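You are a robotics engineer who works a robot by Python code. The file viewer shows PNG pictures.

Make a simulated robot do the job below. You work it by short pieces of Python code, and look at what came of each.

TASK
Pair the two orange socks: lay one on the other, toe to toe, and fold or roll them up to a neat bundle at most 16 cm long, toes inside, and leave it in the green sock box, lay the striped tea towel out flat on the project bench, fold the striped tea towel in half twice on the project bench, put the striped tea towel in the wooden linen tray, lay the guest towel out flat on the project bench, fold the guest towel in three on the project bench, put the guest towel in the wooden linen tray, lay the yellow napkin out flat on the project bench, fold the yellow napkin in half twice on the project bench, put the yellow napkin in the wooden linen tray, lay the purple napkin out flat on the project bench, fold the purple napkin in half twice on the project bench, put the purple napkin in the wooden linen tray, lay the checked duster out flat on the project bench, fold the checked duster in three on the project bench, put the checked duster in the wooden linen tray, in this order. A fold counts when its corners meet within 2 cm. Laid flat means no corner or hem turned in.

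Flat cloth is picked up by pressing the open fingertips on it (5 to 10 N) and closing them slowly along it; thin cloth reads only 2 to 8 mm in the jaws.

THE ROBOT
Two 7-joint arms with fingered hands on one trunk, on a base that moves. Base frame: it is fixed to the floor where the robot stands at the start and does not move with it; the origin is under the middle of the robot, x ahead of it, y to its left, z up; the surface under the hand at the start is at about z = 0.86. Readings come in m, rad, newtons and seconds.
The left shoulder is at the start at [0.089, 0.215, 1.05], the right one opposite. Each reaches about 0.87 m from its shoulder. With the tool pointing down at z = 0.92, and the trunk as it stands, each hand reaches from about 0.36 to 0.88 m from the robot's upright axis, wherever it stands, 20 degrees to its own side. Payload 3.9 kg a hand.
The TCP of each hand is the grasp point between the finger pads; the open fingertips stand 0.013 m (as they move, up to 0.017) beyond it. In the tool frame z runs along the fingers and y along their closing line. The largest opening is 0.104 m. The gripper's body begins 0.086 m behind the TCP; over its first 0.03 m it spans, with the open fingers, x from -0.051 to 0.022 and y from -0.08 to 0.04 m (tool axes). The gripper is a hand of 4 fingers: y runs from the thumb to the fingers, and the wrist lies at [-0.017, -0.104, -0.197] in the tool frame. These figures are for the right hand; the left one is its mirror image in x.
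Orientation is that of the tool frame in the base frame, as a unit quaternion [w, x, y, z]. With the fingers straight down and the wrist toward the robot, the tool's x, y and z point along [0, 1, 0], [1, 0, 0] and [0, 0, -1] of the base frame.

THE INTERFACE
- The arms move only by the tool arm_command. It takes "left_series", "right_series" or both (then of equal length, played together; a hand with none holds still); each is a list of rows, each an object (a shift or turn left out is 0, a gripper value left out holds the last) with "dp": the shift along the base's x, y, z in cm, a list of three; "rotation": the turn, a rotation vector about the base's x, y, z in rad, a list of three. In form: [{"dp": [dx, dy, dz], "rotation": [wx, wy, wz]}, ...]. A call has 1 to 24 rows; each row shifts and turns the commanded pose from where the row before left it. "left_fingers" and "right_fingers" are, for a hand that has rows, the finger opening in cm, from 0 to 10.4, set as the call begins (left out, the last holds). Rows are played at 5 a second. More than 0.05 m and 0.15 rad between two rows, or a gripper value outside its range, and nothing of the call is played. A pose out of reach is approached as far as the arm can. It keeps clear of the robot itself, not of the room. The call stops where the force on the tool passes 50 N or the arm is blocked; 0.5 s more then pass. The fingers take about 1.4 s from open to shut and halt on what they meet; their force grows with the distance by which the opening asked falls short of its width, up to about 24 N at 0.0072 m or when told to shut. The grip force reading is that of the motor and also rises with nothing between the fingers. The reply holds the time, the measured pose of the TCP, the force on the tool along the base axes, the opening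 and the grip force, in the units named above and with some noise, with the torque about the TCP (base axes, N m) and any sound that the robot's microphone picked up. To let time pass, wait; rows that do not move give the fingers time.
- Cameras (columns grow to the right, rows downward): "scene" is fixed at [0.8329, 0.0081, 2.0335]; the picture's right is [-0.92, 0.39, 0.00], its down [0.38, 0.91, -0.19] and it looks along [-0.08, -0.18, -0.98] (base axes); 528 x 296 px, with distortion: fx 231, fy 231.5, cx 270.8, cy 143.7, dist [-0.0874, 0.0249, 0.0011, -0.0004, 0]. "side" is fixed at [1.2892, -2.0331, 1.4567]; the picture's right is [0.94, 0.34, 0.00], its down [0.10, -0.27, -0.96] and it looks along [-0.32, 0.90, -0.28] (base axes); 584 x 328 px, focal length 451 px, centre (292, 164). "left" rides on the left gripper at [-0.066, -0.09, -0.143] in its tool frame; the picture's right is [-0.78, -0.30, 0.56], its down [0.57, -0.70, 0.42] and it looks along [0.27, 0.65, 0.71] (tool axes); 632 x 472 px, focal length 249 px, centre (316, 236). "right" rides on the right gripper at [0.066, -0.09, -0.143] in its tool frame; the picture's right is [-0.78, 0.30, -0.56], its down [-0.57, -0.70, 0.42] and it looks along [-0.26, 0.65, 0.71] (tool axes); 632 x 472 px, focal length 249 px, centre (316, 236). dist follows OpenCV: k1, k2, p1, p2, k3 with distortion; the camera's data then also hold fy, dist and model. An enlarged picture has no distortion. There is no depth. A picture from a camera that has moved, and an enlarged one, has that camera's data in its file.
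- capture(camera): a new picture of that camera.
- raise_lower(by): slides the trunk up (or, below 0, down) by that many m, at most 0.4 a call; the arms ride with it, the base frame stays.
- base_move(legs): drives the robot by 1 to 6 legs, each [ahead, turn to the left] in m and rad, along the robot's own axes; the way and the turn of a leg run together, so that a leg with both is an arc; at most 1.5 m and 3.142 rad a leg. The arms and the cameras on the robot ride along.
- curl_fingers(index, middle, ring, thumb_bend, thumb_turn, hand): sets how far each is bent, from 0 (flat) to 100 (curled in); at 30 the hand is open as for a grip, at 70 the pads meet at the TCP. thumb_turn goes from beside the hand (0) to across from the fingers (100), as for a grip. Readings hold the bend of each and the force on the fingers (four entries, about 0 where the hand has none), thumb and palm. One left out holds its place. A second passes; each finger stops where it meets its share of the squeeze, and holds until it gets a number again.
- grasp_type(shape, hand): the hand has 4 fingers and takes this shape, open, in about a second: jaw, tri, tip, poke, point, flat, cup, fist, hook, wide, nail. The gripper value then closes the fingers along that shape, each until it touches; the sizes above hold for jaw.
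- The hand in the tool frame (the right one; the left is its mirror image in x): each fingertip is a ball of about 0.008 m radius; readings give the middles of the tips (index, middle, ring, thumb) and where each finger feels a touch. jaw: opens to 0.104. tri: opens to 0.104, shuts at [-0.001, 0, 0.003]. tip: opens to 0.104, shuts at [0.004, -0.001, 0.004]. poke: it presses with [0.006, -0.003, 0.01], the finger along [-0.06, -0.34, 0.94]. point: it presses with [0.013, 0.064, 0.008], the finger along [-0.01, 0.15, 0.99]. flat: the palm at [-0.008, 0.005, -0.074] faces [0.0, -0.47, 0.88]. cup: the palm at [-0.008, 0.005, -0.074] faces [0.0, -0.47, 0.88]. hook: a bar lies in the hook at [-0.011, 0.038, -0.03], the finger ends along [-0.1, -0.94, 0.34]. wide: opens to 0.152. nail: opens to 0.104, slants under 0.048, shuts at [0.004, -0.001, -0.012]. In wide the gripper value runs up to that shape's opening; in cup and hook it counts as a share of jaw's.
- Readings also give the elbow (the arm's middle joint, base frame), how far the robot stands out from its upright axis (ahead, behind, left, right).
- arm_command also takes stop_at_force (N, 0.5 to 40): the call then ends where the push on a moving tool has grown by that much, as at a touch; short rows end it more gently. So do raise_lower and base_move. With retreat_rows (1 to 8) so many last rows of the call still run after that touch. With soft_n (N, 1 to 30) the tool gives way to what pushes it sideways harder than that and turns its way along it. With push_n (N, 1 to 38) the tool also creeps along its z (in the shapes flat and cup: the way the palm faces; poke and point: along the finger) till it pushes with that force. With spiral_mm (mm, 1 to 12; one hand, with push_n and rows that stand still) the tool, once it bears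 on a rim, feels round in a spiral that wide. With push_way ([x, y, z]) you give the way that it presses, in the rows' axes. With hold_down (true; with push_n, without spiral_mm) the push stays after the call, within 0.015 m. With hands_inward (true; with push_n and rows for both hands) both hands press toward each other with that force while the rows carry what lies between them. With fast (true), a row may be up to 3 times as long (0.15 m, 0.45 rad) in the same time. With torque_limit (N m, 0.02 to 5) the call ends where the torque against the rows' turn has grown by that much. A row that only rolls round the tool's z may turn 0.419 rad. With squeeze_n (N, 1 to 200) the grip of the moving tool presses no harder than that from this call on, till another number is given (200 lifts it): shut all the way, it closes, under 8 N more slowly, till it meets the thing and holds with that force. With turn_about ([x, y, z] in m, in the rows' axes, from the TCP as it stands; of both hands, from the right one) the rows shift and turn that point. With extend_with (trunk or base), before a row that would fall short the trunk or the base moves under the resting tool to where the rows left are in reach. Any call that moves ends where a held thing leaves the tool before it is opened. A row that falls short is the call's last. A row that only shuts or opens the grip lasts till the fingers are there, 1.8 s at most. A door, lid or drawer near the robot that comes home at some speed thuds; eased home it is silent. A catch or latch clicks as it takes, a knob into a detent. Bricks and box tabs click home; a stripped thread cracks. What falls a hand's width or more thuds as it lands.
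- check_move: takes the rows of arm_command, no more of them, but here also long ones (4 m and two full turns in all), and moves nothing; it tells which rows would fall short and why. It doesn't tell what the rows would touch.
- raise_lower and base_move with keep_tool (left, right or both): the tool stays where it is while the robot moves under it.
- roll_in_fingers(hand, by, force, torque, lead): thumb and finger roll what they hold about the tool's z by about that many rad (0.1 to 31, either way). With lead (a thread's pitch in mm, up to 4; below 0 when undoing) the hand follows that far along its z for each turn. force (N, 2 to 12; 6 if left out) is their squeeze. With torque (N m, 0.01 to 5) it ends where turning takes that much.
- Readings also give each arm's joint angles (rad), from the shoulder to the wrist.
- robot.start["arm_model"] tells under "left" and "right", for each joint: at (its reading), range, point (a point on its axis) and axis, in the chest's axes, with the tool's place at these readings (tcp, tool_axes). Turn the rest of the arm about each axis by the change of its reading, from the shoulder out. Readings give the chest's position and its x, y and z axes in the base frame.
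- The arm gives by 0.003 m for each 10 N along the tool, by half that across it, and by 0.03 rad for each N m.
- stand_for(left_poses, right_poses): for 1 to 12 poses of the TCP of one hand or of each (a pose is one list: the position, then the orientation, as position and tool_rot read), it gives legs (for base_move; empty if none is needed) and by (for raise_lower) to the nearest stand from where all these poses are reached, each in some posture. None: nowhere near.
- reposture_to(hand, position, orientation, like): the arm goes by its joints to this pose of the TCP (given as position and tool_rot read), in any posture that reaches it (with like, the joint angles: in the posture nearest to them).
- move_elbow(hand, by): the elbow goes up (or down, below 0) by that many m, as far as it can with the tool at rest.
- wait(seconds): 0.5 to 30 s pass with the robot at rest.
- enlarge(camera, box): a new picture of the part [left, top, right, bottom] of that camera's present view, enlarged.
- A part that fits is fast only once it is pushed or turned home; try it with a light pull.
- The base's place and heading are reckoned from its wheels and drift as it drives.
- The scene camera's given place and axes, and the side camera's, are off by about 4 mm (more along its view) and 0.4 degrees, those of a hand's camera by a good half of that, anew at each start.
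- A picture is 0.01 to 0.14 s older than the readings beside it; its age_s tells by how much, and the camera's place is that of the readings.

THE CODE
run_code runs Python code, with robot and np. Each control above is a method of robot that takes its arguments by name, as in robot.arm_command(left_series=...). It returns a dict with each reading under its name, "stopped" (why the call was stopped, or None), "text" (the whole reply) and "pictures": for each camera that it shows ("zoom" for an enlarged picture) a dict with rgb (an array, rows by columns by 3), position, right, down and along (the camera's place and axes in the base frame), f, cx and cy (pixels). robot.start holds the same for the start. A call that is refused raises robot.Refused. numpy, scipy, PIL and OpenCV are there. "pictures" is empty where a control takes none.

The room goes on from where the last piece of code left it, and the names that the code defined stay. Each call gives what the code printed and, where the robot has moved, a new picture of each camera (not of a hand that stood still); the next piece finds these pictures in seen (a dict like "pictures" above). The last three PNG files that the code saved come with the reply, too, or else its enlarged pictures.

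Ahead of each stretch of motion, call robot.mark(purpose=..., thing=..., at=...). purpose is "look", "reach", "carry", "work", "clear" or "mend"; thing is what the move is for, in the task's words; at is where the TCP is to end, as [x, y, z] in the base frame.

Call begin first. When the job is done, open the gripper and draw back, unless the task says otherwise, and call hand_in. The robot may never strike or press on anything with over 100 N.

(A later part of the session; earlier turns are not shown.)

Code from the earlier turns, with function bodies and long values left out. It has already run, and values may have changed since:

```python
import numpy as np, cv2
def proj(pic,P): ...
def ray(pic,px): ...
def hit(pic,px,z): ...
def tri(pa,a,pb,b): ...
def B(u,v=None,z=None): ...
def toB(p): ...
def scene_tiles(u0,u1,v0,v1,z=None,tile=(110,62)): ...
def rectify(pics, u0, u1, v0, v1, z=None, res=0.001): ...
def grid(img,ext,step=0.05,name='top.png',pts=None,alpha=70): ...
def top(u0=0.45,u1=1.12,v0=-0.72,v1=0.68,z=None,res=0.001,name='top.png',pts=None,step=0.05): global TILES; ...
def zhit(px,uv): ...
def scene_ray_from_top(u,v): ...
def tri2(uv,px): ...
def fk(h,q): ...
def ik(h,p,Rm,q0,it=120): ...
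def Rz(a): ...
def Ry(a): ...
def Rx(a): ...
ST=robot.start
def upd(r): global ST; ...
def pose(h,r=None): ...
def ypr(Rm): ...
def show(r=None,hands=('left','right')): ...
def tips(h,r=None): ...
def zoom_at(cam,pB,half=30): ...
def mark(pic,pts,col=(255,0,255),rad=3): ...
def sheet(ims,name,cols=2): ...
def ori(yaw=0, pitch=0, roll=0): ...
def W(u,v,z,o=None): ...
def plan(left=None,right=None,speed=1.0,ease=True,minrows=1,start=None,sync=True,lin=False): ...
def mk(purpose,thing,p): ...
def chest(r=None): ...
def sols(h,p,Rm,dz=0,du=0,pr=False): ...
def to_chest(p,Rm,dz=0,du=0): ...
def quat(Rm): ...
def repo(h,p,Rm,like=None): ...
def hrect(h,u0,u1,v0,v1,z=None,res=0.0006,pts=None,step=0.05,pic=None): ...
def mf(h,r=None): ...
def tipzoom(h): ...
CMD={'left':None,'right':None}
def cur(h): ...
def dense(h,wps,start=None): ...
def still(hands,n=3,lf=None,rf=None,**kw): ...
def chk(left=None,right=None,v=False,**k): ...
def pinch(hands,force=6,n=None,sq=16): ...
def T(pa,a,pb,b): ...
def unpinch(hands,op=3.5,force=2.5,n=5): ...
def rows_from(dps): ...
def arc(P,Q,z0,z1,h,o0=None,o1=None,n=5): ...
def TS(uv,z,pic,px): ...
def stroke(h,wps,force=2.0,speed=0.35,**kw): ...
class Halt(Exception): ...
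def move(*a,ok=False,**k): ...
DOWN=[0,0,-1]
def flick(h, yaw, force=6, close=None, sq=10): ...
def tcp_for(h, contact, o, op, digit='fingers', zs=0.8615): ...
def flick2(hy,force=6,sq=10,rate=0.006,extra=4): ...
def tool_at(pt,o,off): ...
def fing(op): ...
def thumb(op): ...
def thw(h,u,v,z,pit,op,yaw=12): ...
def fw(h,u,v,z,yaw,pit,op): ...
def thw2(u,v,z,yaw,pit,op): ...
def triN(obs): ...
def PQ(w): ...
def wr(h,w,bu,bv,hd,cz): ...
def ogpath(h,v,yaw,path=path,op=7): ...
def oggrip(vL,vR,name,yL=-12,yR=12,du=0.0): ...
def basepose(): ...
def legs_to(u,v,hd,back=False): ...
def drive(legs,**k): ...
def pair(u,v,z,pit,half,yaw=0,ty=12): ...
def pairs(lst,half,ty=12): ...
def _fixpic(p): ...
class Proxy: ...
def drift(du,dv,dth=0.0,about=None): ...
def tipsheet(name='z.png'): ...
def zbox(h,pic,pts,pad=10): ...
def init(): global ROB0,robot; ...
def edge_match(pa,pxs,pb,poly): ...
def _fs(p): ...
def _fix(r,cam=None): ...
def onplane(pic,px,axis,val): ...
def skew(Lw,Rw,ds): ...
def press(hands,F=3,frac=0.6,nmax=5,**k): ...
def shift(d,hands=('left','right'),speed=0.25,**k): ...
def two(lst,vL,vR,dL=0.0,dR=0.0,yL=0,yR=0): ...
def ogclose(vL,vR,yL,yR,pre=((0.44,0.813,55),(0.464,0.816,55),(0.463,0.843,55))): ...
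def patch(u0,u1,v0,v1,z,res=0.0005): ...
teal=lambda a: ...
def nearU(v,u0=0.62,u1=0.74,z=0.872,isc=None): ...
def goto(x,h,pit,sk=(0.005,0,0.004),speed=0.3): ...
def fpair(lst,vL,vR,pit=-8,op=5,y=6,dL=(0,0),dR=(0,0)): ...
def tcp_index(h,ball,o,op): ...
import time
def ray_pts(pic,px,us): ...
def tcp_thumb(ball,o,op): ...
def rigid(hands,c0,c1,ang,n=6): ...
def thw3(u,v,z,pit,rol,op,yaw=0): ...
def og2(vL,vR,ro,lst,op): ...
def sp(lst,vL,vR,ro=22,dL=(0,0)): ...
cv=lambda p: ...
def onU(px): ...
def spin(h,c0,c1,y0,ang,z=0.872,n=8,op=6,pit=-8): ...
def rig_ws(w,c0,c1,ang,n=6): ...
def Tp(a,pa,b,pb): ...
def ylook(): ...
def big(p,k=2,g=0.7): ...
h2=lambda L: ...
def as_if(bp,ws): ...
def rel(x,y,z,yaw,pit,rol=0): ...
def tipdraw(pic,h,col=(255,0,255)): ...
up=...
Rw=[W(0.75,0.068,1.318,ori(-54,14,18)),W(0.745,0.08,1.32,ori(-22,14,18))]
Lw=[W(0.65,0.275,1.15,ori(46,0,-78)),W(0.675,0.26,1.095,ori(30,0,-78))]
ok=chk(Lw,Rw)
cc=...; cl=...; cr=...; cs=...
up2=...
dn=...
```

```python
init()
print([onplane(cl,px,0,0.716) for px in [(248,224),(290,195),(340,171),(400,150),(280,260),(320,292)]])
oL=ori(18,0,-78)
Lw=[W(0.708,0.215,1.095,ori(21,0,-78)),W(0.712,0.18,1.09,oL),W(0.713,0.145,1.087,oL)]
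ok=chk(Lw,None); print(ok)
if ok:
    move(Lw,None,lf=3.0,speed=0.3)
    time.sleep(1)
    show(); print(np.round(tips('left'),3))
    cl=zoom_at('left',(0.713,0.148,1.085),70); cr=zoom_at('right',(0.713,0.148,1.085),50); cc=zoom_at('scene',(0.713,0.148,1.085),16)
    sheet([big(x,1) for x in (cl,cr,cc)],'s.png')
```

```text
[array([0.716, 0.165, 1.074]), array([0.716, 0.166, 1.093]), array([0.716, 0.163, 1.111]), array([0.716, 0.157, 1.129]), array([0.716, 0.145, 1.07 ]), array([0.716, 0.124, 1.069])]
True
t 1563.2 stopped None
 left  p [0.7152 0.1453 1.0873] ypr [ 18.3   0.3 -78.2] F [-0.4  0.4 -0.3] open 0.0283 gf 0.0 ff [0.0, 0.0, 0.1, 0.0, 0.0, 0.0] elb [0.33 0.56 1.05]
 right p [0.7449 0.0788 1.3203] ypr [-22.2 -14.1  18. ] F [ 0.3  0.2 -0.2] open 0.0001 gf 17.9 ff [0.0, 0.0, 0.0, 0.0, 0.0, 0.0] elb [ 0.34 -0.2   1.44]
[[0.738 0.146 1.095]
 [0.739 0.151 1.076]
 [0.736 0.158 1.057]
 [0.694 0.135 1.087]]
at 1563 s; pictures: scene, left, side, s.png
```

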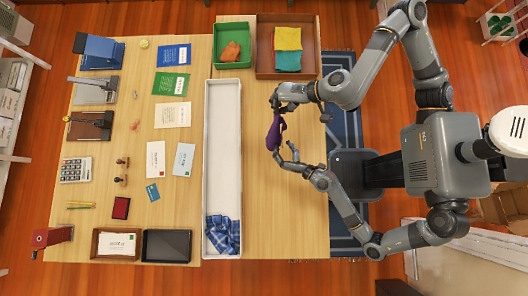

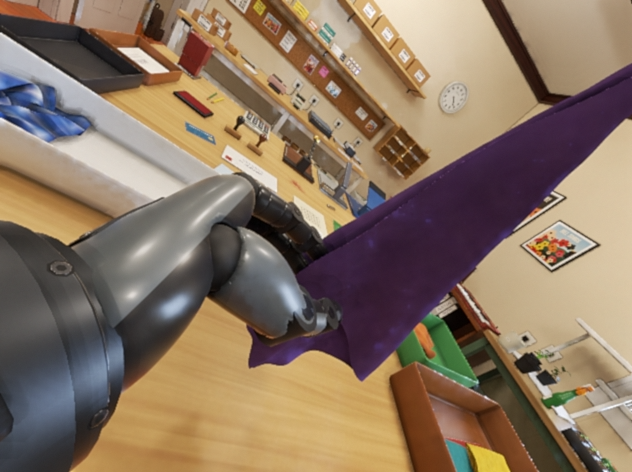

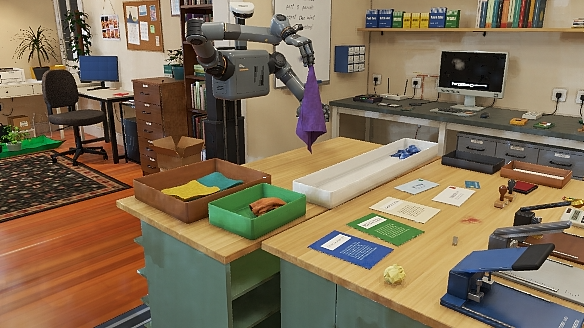

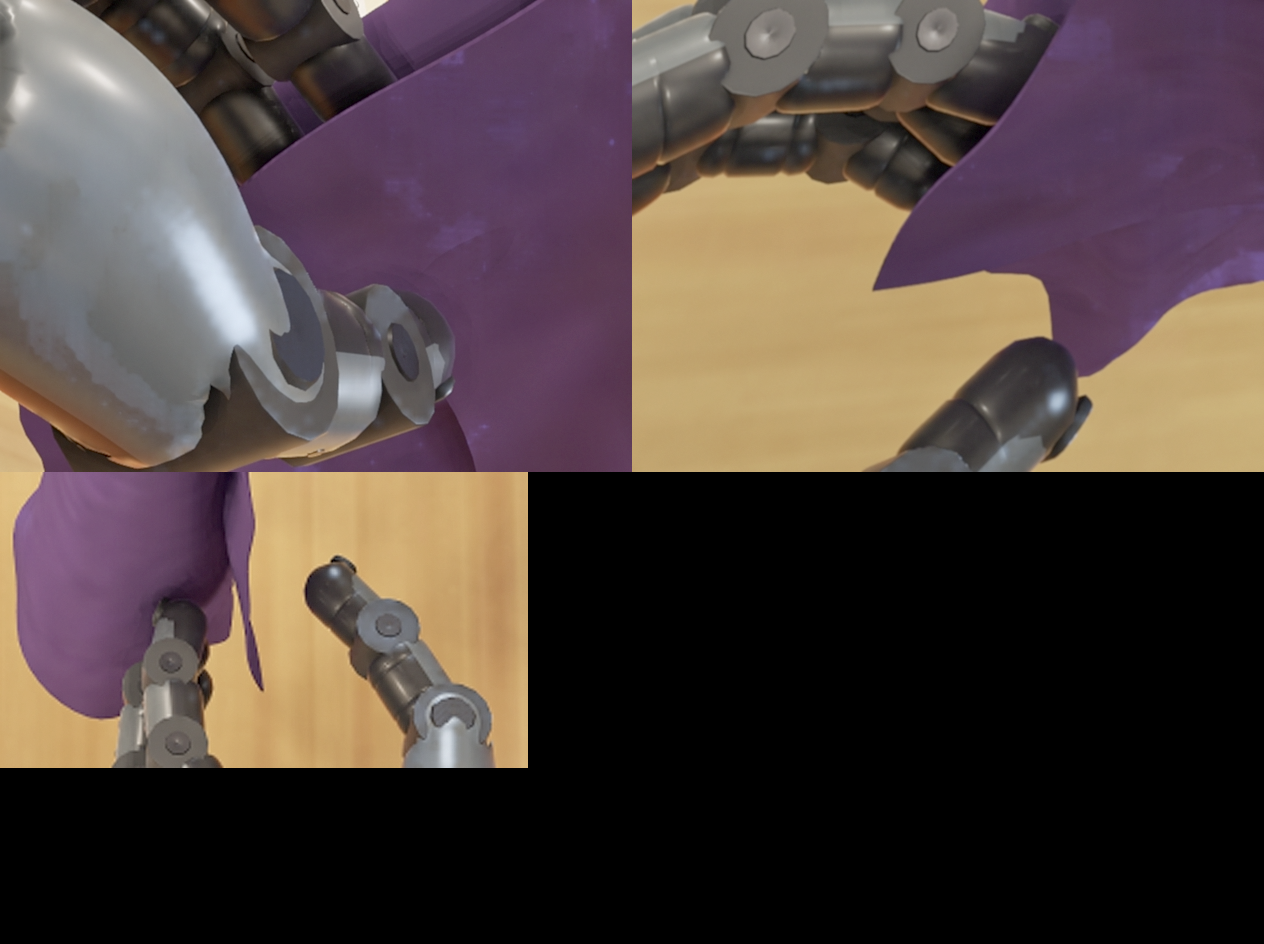

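```python
init()
still(['left'],6,lf=0,squeeze_n=18)
cl=zoom_at('left',(0.713,0.148,1.085),60); cr=zoom_at('right',(0.713,0.148,1.085),40)
show()
pl,pr=pose('left')[0],pose('right')[0]; print(np.linalg.norm(pl-pr))
Lw=[];Rw=[]
for f,ang,dist in ((0.33,50,0.228),(0.66,25,0.232),(1.0,0,0.243)):
    c_=(pl+pr)/2*(1-f)+np.array([0.82,0.222,1.20])*f
    d_=np.array([-0.03*(1-f),np.cos(np.radians(ang))*dist,-np.sin(np.radians(ang))*dist])
    Lw.append(W(*(c_+d_/2),ori(18*(1-f),20*f,-78*(1-f)))); Rw.append(W(*(c_-d_/2),ori(-22*(1-f),14+6*f,18*(1-f))))
ok=chk(Lw,Rw); print(ok)
sheet([big(x,1) for x in (cl,cr)],'s.png')
```

```text
t 1565.5 stopped None
 left  p [0.7153 0.1456 1.0874] ypr [ 18.3   0.3 -78.2] F [0.1 0.  0.4] open 0.0002 gf 17.8 ff [0.1, 0.0, 0.0, 0.0, 0.1, 0.1] elb [0.33 0.56 1.05]
 right p [0.7448 0.0787 1.3205] ypr [-22.2 -14.1  18. ] F [ 0.1  0.4 -0.9] open 0.0001 gf 17.9 ff [0.0, 0.0, 0.1, 0.1, 0.0, 0.1] elb [ 0.34 -0.2   1.44]
0.24429731885552908
True
at 1566 s; pictures: scene, left, side, s.png
```

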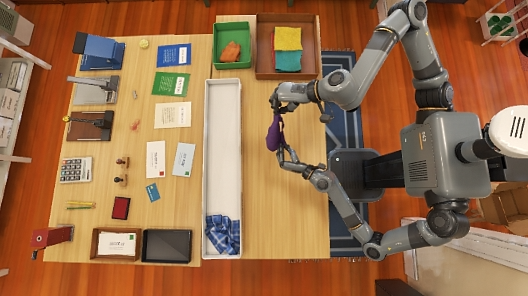

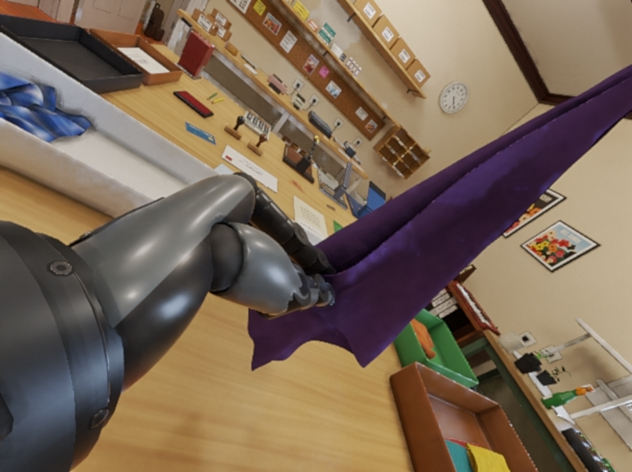

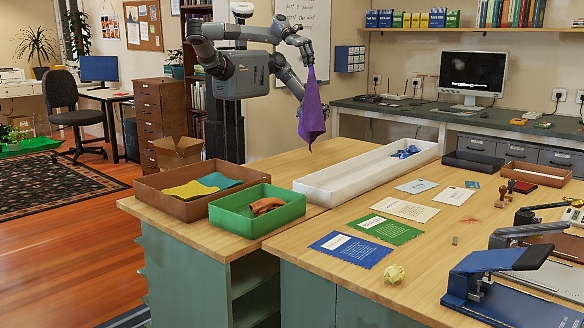

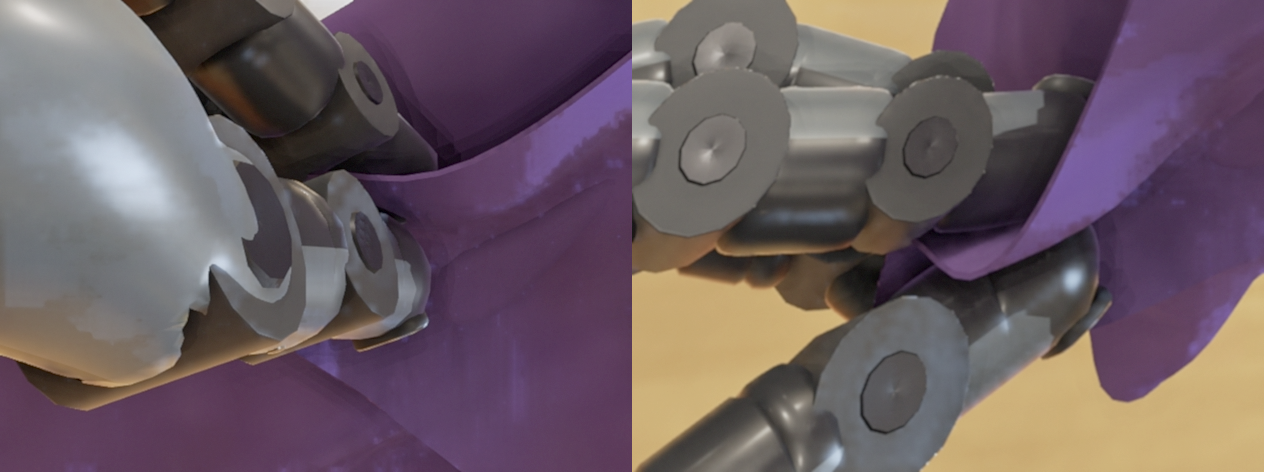

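```python
init()
mk('work','purple napkin',(0.82,0.222,1.20))
move(Lw,Rw,speed=0.4)
time.sleep(3)
show()
a=zoom_at('side',(0.82,0.22,1.06),80); b=zoom_at('scene',(0.82,0.22,1.1),55)
sheet([big(x,1) for x in (a,b)],'s.png')
```

```text
t 1572.5 stopped None
 left  p [0.8176 0.3411 1.2002] ypr [ -0.  -19.5   0.2] F [ 0.  -0.3 -0.1] open 0.0002 gf 18.5 ff [0.1, 0.1, 0.0, 0.0, 0.0, 0.1] elb [0.41 0.61 1.34]
 right p [0.8194 0.1006 1.1984] ypr [ -0.3 -19.9   0.5] F [0.4 0.3 0.2] open 0.0001 gf 17.9 ff [0.0, 0.1, 0.1, 0.0, 0.1, 0.1] elb [ 0.4  -0.16  1.39]
at 1573 s; pictures: scene, right, left, side, s.png
```

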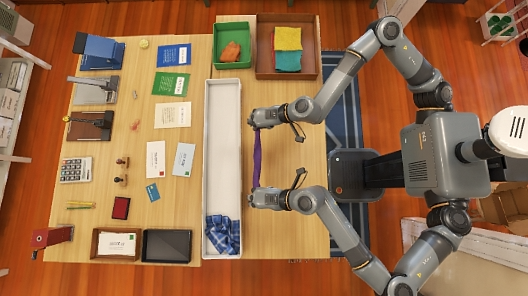

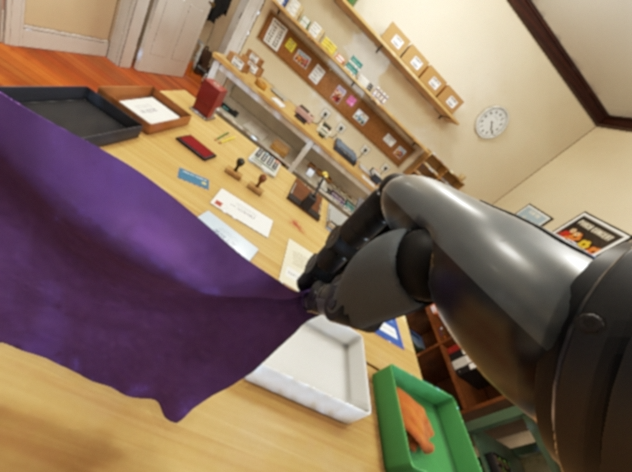

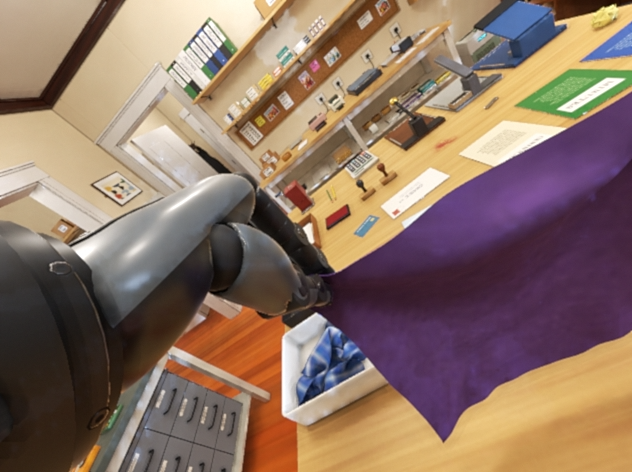

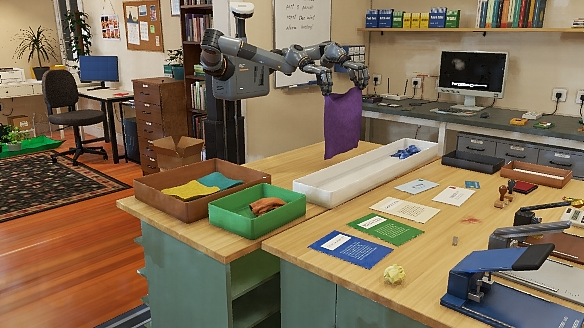

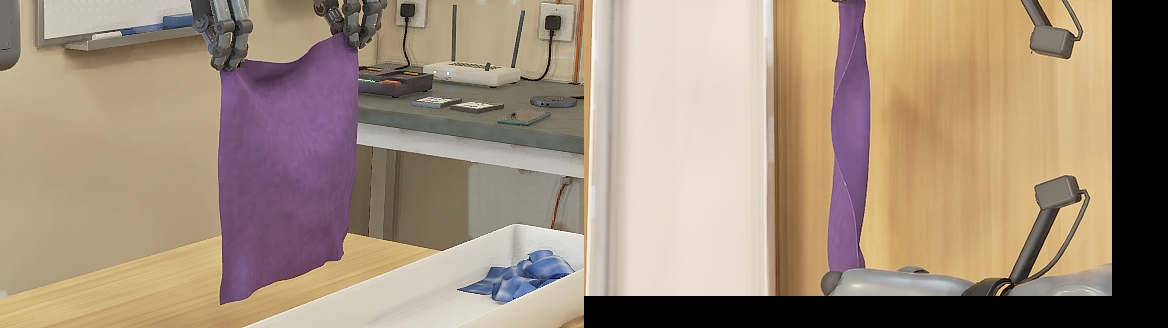

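```python
init()
pl=robot.capture(camera='left')['pictures']['left']; pr=robot.capture(camera='right')['pictures']['right']
print(T(pl,(444,441),a,(343,260)),T(pr,(177,421),a,(221,303)))
```

```text
(array([0.797, 0.376, 0.908]), np.float64(0.0059)) (array([0.817, 0.09 , 0.914]), np.float64(0.001))
at 1573 s; pictures: none, as the robot has not moved
```

```python
init()
vL,vR=0.346,0.098
path=[(0.858,1.168,20),(0.835,1.143,21),(0.80,1.118,23),(0.72,1.045,30),(0.63,0.958,39),(0.572,0.906,44),(0.545,0.89,45)]
L_,R_=two(path,vL,vR)
ok=chk(L_,R_); print(ok)
if ok:
    mk('work','purple napkin',(0.545,0.222,0.89))
    move(L_[:1],R_[:1],speed=0.3)
    move(L_[1:],R_[1:],speed=0.4)
    show()
    top(0.45,0.93,0.0,0.46,res=0.0006)
    a=zoom_at('side',(0.68,0.22,0.88),75); big(a,1).save('s.png')
```

```text
True
t 1580.8 stopped None
 left  p [0.5446 0.3471 0.8897] ypr [  0.2 -45.1  -0. ] F [ 0.3 -1.5 -0.4] open 0.0002 gf 17.6 ff [0.0, 0.0, 0.0, 0.0, 0.0, 0.1] elb [0.33 0.66 1.13]
 right p [0.5426 0.0969 0.8892] ypr [ -0.4 -45.1   0.4] F [0.  1.2 0. ] open 0.0001 gf 17.7 ff [0.0, 0.0, 0.1, 0.0, 0.0, 0.1] elb [ 0.37 -0.2   1.16]
at 1581 s; pictures: scene, right, left, side, top.png, s.png
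```

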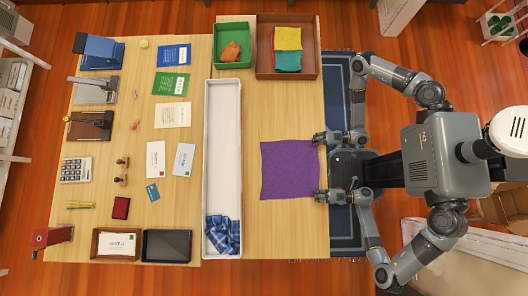

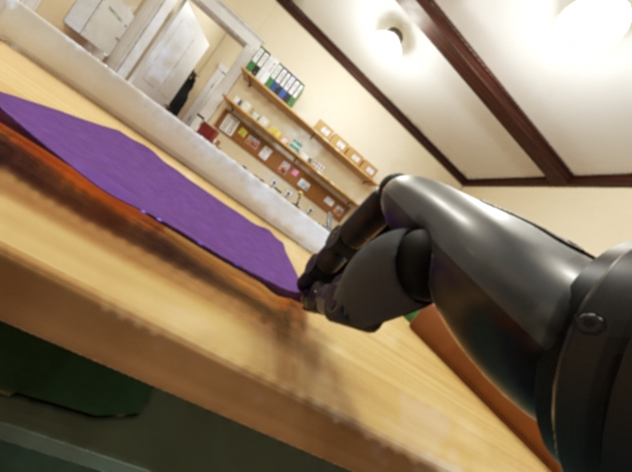

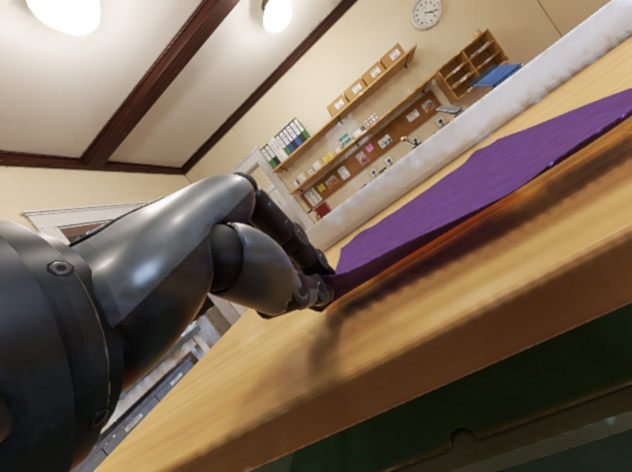

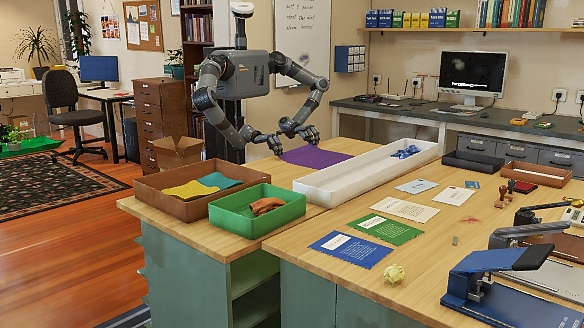

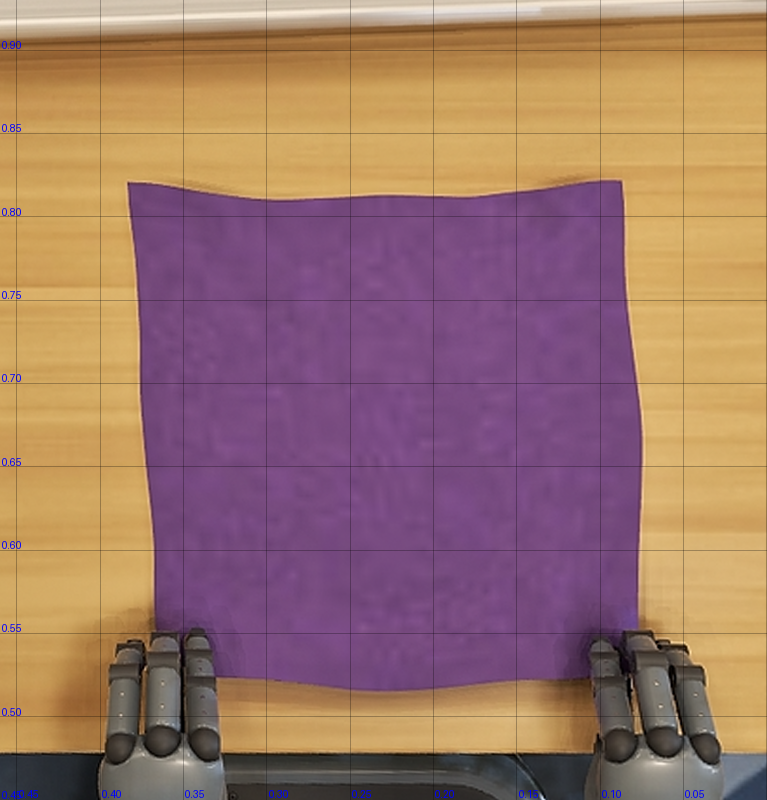

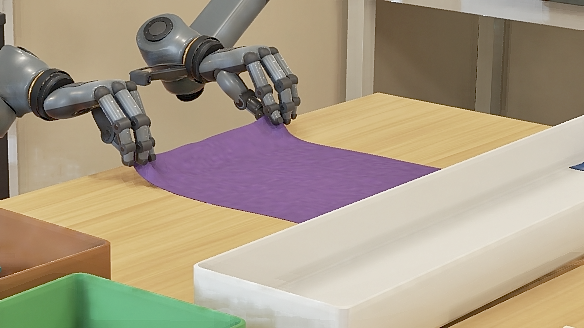

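```python
init()
mk('clear','purple napkin',(0.51,0.222,0.94))
move(*two([(0.543,0.892,45)],vL,vR),lf=2.8,rf=2.8,minrows=4,speed=0.25)
move(*two([(0.52,0.892,45),(0.502,0.902,41),(0.497,0.94,25)],vL,vR),speed=0.35)
time.sleep(2)
show()
top(0.45,0.88,0.02,0.44,res=0.0006)
a=zoom_at('side',(0.66,0.22,0.88),70); big(a,1).save('s.png')
```

```text
t 1584.3 stopped None
 left  p [0.4967 0.3463 0.9394] ypr [  0.4 -25.2  -0. ] F [-0.2  0.5  0. ] open 0.0302 gf 0.1 ff [0.0, 0.0, 0.0, 0.1, 0.1, 0.0] elb [0.31 0.69 1.18]
 right p [0.4994 0.0982 0.9391] ypr [  0.1 -25.1  -0.2] F [-0.1 -0.7 -0.1] open 0.0292 gf 0.1 ff [0.0, 0.0, 0.1, 0.0, 0.1, 0.0] elb [ 0.34 -0.24  1.2 ]
at 1584 s; pictures: scene, right, left, side, top.png, s.png
```

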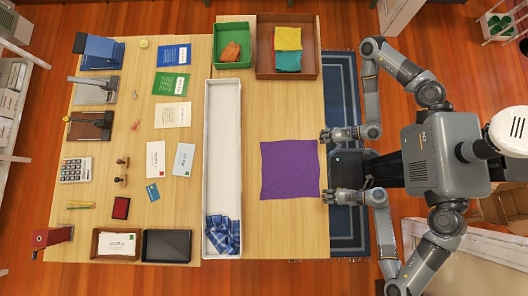

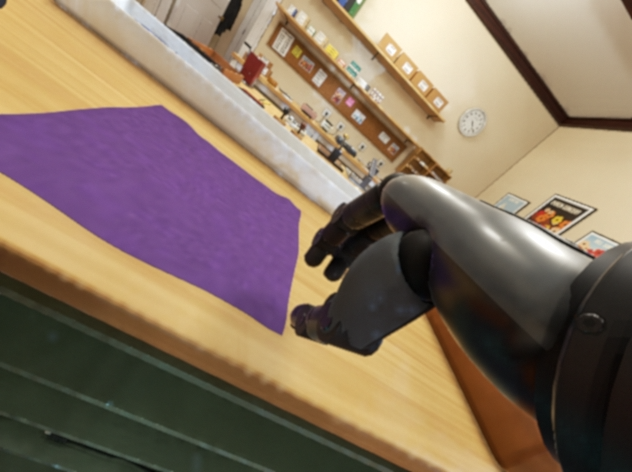

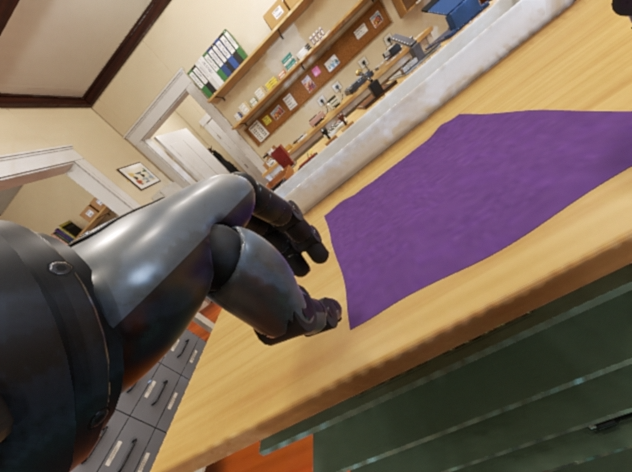

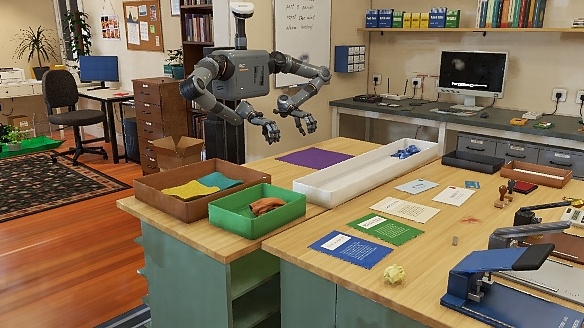

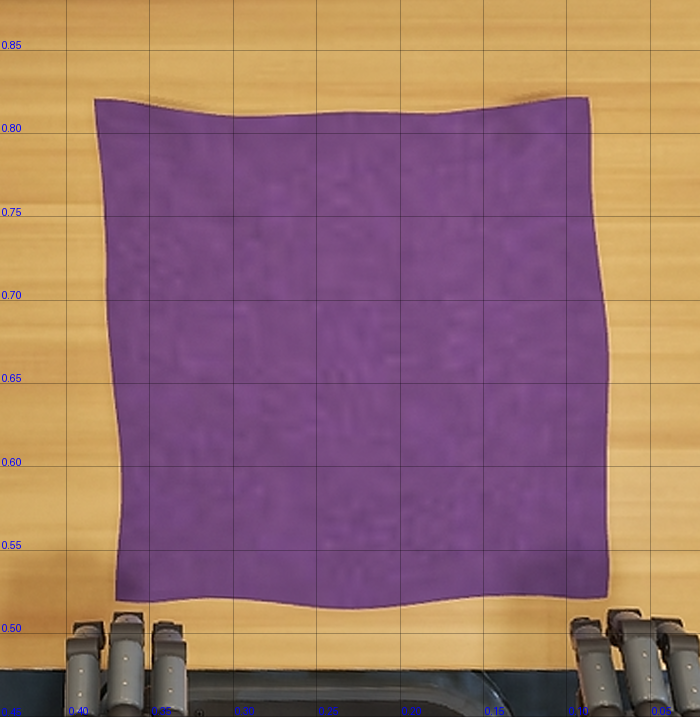

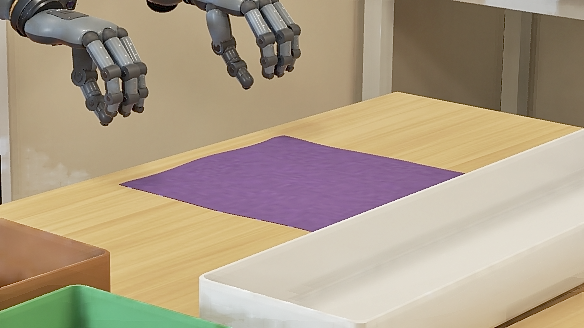

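```python
init()
robot.wait(seconds=1.0)
fL,fR=0.327,0.118
L_,R_=fpair([(0.555,0.905),(0.565,0.873)],fL,fR,pit=-8,op=6,y=0)
L2,R2=fpair([(0.494,0.869)],fL,fR,pit=-8,op=6,y=0)
ok=chk(L_+L2,R_+R2); print(ok)
if ok:
    mk('work','purple napkin',(0.46,0.222,0.875))
    move(L_,R_,lf=6,rf=6,speed=0.45)
    press(['left','right'],3.5)
    print(np.round(tips('left'),3),np.round(tips('right'),3))
    shift((-0.071,0,0),speed=0.15,push_n=3.5,push_way=DOWN)
    CMD['left']=CMD['right']=None
    show()
    top(0.40,0.83,0.02,0.44,res=0.0006)
```

```text
True
press [([0.5276, 0.3286, 0.8795], 3.7), ([0.5265, 0.1177, 0.8782], 4.2)]
[[0.565 0.318 0.87 ]
 [0.565 0.339 0.87 ]
 [0.565 0.362 0.873]
 [0.489 0.329 0.882]] [[0.564 0.127 0.869]
 [0.564 0.106 0.87 ]
 [0.564 0.085 0.873]
 [0.487 0.117 0.88 ]]
t 1593.8 stopped None
 left  p [0.4562 0.3284 0.8775] ypr [ 0.4  7.6 -0. ] F [ 0.9 -0.6  3.7] open 0.0596 gf 0.0 ff [0.0, 0.0, 0.0, 0.0, 0.0, 0.0] elb [0.34 0.67 1.18]
 right p [0.4556 0.1172 0.8764] ypr [0.1 7.7 0. ] F [0.5 1.4 3. ] open 0.0584 gf 0.0 ff [0.1, 0.1, 0.0, 0.0, 0.1, 0.0] elb [ 0.36 -0.23  1.2 ]
at 1594 s; pictures: scene, right, left, side, top.png
```

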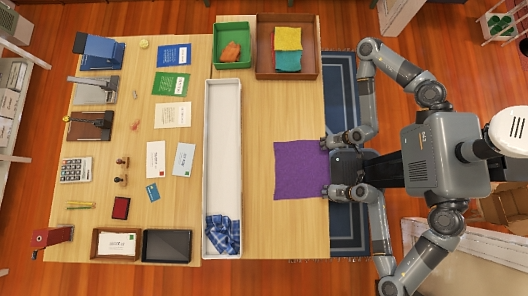

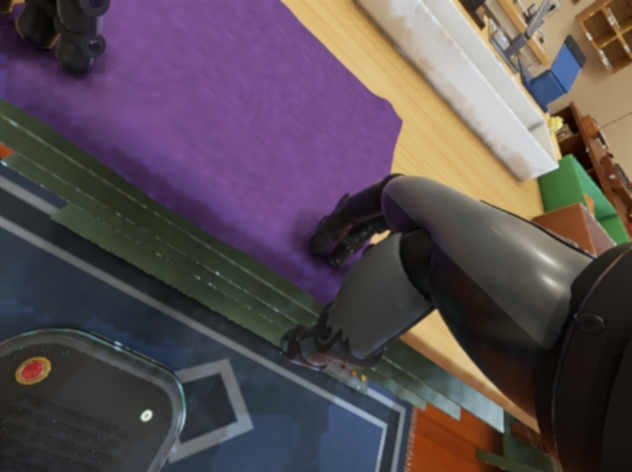

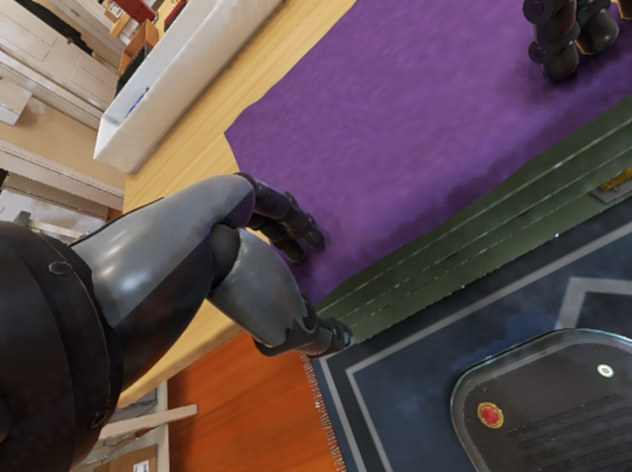

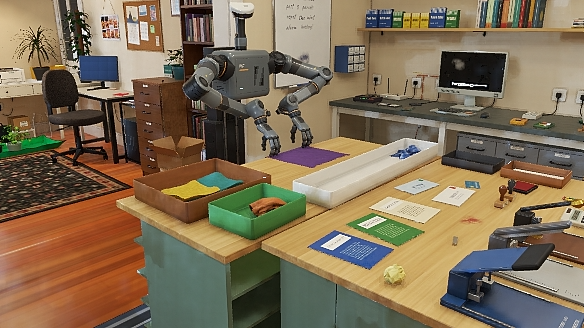

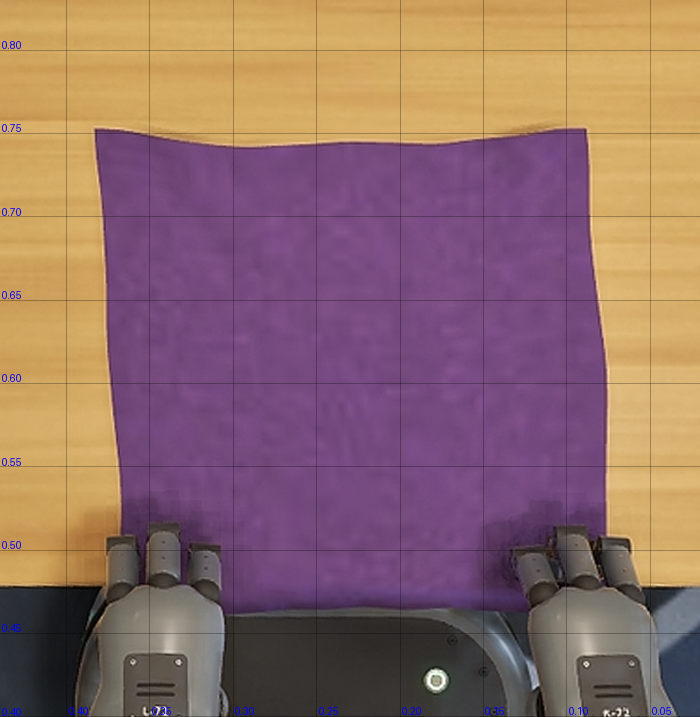

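```python
init()
vL,vR=0.353,0.093
pth=[(0.407,0.878,20),(0.403,0.838,42),(0.44,0.81,54)]
L_=[thw2(0.418,0.333,0.897,0,-2,7)]+ogpath('left',vL,0,pth); R_=[thw2(0.418,0.112,0.897,0,-2,7)]+ogpath('right',vR,0,pth)
L2,R2=og2(vL,vR,0,[(0.479,0.810),(0.479,0.822)],7)
ok=chk(L_+L2,R_+R2); print(ok)
if ok:
    mk('reach','purple napkin',(0.48,0.222,0.88))
    move(L_,R_,lf=7,rf=7,speed=0.4)
    move(L2,R2,speed=0.25)
    show()
    cl=zoom_at('left',(0.468,vL,0.845),90); cr=zoom_at('right',(0.468,vR,0.845),90); cs=zoom_at('side',(0.47,0.09,0.85),22)
    sheet([big(x,1) for x in (cl,cr,cs)],'s.png')
```

```text
True
t 1600.2 stopped None
 left  p [0.5024 0.354  0.8602] ypr [ -0.6 -54.6   0.8] F [ 0.1 -0.2 -0.4] open 0.0693 gf 0.1 ff [0.0, 0.0, 0.0, 0.0, 0.0, 0.1] elb [0.3  0.64 1.09]
 right p [0.5019 0.0951 0.857 ] ypr [  0.  -55.1  -0. ] F [-0.8  0.2  0.2] open 0.0688 gf 0.0 ff [0.0, 0.1, 0.0, 0.0, 0.0, 0.0] elb [ 0.3  -0.2   1.08]
at 1600 s; pictures: scene, right, left, side, s.png
```

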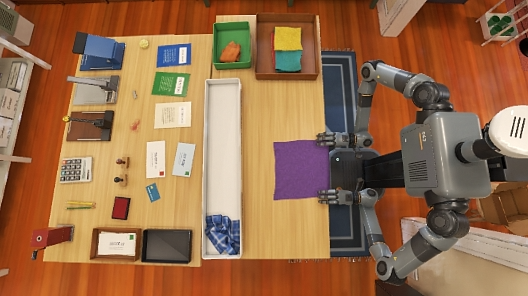

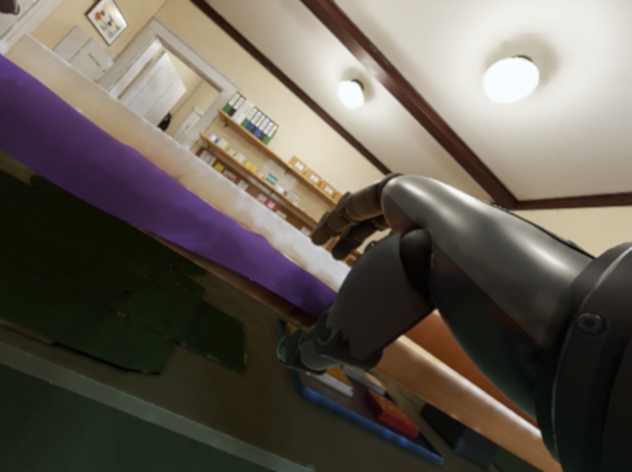

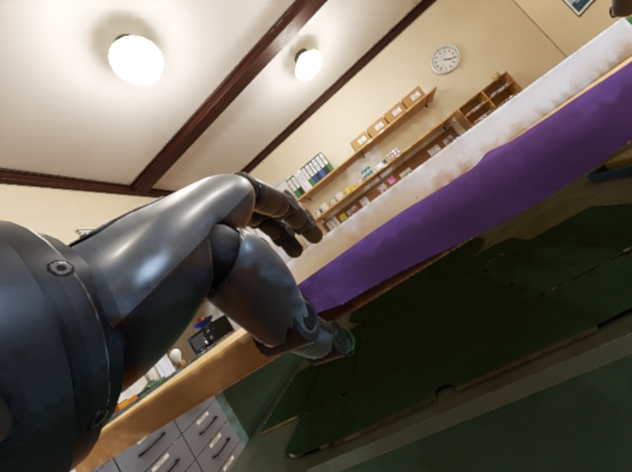

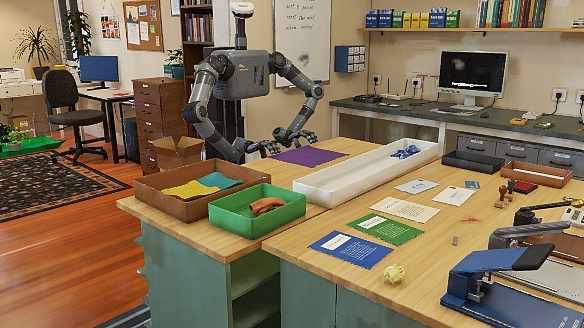

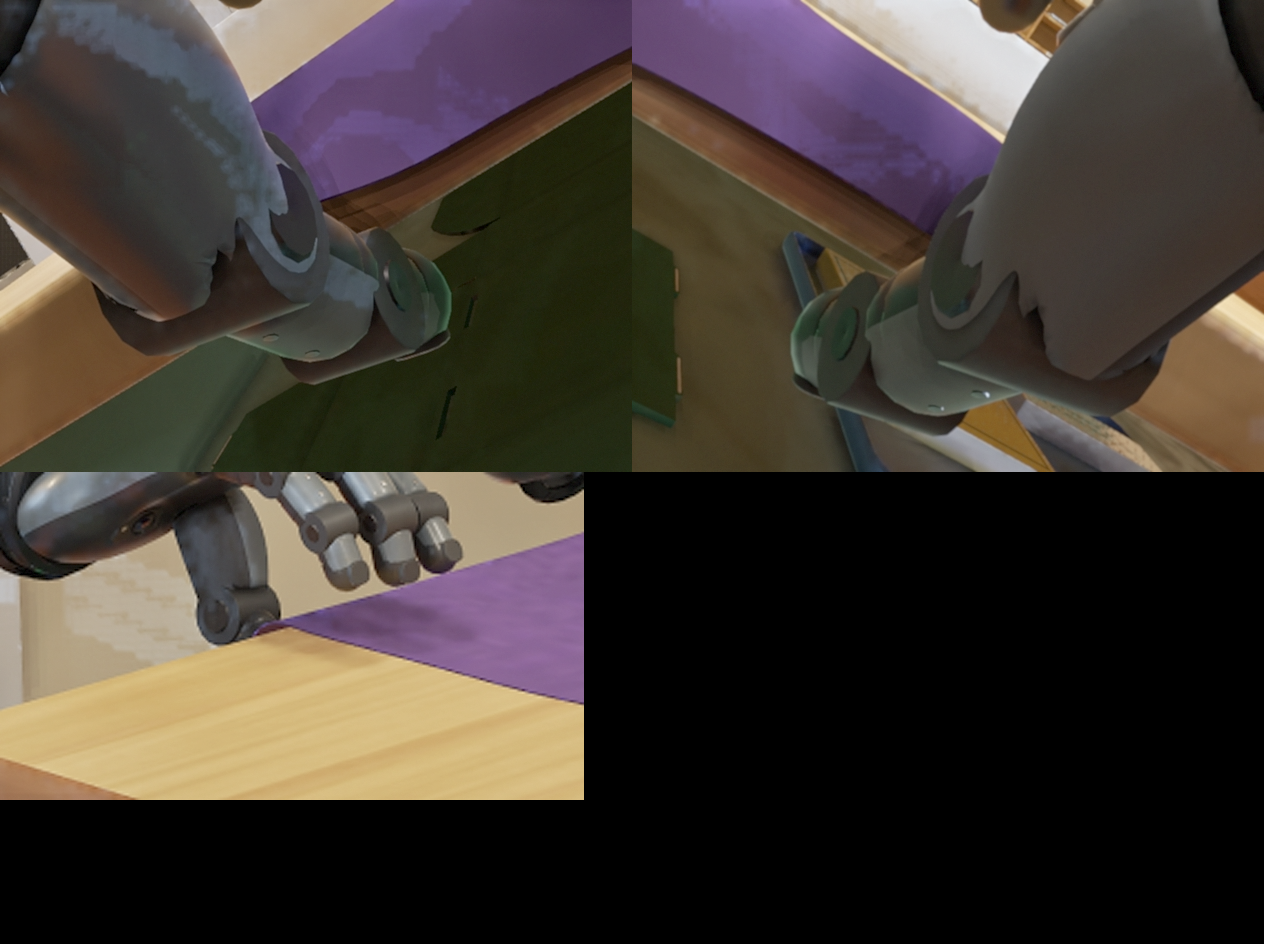

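```python
init()
move(*og2(vL,vR,0,[(0.468,0.833),(0.467,0.843)],7),speed=0.25)
move(*og2(vL,vR,0,[(0.466,0.859)],3.5),lf=3.5,rf=3.5,minrows=3,speed=0.3)
show()
cl=zoom_at('left',(0.468,vL,0.865),70); cr=zoom_at('right',(0.468,vR,0.865),70); cs=zoom_at('side',(0.47,0.09,0.865),18); cs2=zoom_at('side',(0.47,0.35,0.865),18)
sheet([big(x,1) for x in (cl,cr,cs,cs2)],'s.png')
```

```text
t 1602.3 stopped None
 left  p [0.4789 0.3535 0.8811] ypr [  0.3 -55.2  -0.2] F [ 1.   0.2 -0.4] open 0.038 gf 0.9 ff [0.1, 0.0, 0.0, 0.1, 0.1, 0.0] elb [0.29 0.65 1.1 ]
 right p [0.4804 0.0936 0.8807] ypr [ -0.1 -55.1   0.2] F [-0.6  0.7 -0.3] open 0.0399 gf 10.9 ff [0.1, 0.1, 0.1, 0.0, 0.1, 0.0] elb [ 0.29 -0.21  1.09]
at 1603 s; pictures: scene, right, left, side, s.png
```

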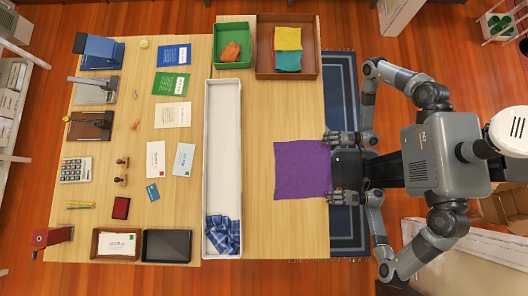

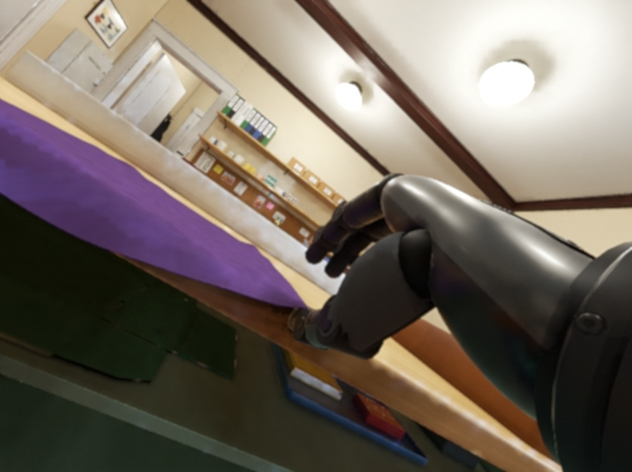

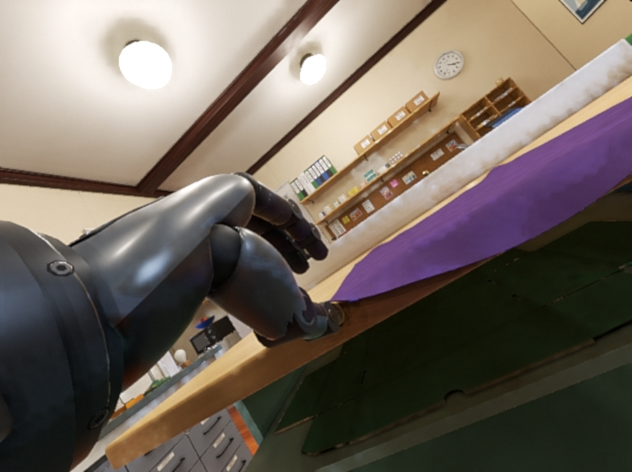

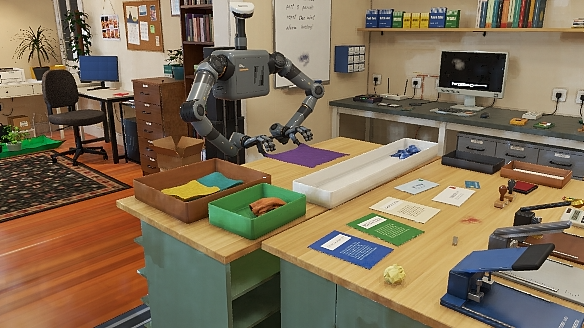

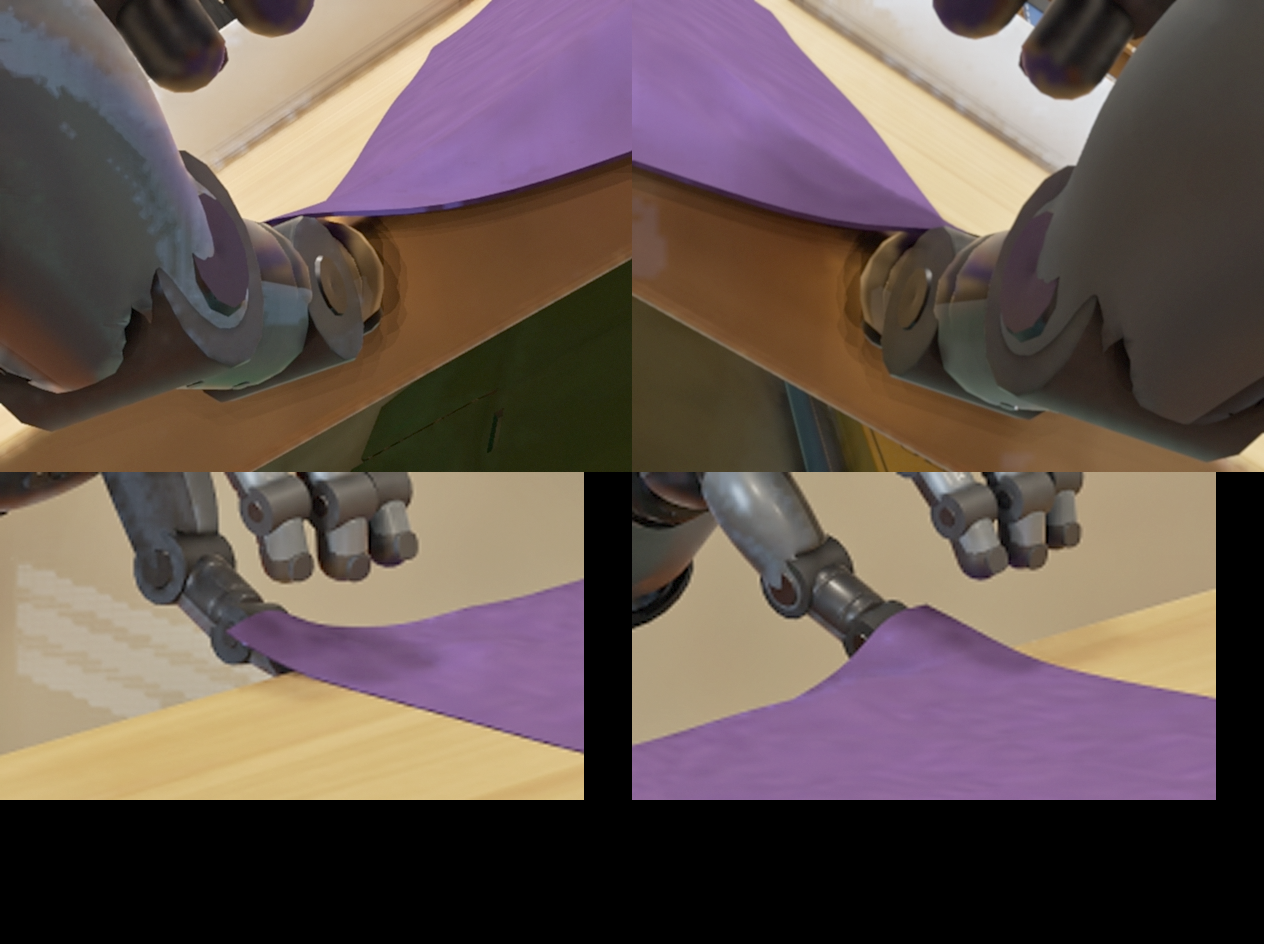

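```python
init()
move(*og2(vL,vR,0,[(0.470,0.874)],0),lf=0,rf=0,minrows=4,hold=4,squeeze_n=18,speed=0.3)
show()
fold1=[(0.489,0.915,48),(0.528,0.955,33),(0.573,0.988,15),(0.622,0.985,-5),(0.665,0.955,-20),(0.695,0.912,-30)]
def carry(lst,vL0,vR0,vL1,vR1,ro=0):
    n=len(lst); L_=[];R_=[]
    for i,(u,z_,p_) in enumerate(lst):
        f=min(1,(i+1)/(n-1)); L_.append(W(u,vL0+(vL1-vL0)*f,z_,ori(0,p_,-ro))); R_.append(W(u,vR0+(vR1-vR0)*f,z_,ori(0,p_,ro)))
    return L_,R_
L_,R_=carry(fold1,vL,vR,vL+0.011,vR+0.012)
ok=chk(L_,R_) and min(ST['left_gripper_force'],ST['right_gripper_force'])>14; print(ok)
if ok:
    mk('work','purple napkin',(0.72,0.234,0.887))
    move(L_,R_,speed=0.35)
    time.sleep(1)
    show()
    top(0.55,0.80,0.04,0.43,res=0.0005)
    cl=zoom_at('left',(0.73,0.375,0.88),110); cr=zoom_at('right',(0.73,0.095,0.88),110); cs=zoom_at('side',(0.69,0.09,0.89),35); cs2=zoom_at('side',(0.71,0.37,0.90),25)
    sheet([big(x,1) for x in (cl,cr,cs,cs2)],'s.png')
```

```text
t 1605.0 stopped None
 left  p [0.4714 0.3538 0.8814] ypr [  0.  -55.   -0.1] F [-0.1 -0.1  0.5] open 0.0002 gf 17.8 ff [0.0, 0.1, 0.1, 0.0, 0.0, 0.1] elb [0.29 0.65 1.09]
 right p [0.4741 0.0948 0.8818] ypr [  0.  -54.9   0.2] F [-0.3 -0.4  0.4] open 0.0001 gf 17.6 ff [0.1, 0.1, 0.0, 0.0, 0.0, 0.1] elb [ 0.29 -0.21  1.09]
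True
t 1612.7 stopped None
 left  p [0.6964 0.3655 0.9123] ypr [-0.1 29.7 -0.2] F [ 0.1  0.3 -0.2] open 0.0002 gf 18.4 ff [0.1, 0.0, 0.1, 0.0, 0.1, 0.1] elb [0.43 0.59 1.24]
 right p [0.6941 0.1028 0.9143] ypr [ 0.1 30.1 -0.6] F [-0.4 -0.4  0.5] open 0.0001 gf 17.9 ff [0.1, 0.0, 0.1, 0.1, 0.1, 0.0] elb [ 0.44 -0.13  1.22]
at 1613 s; pictures: scene, right, left, side, top.png, s.png
```

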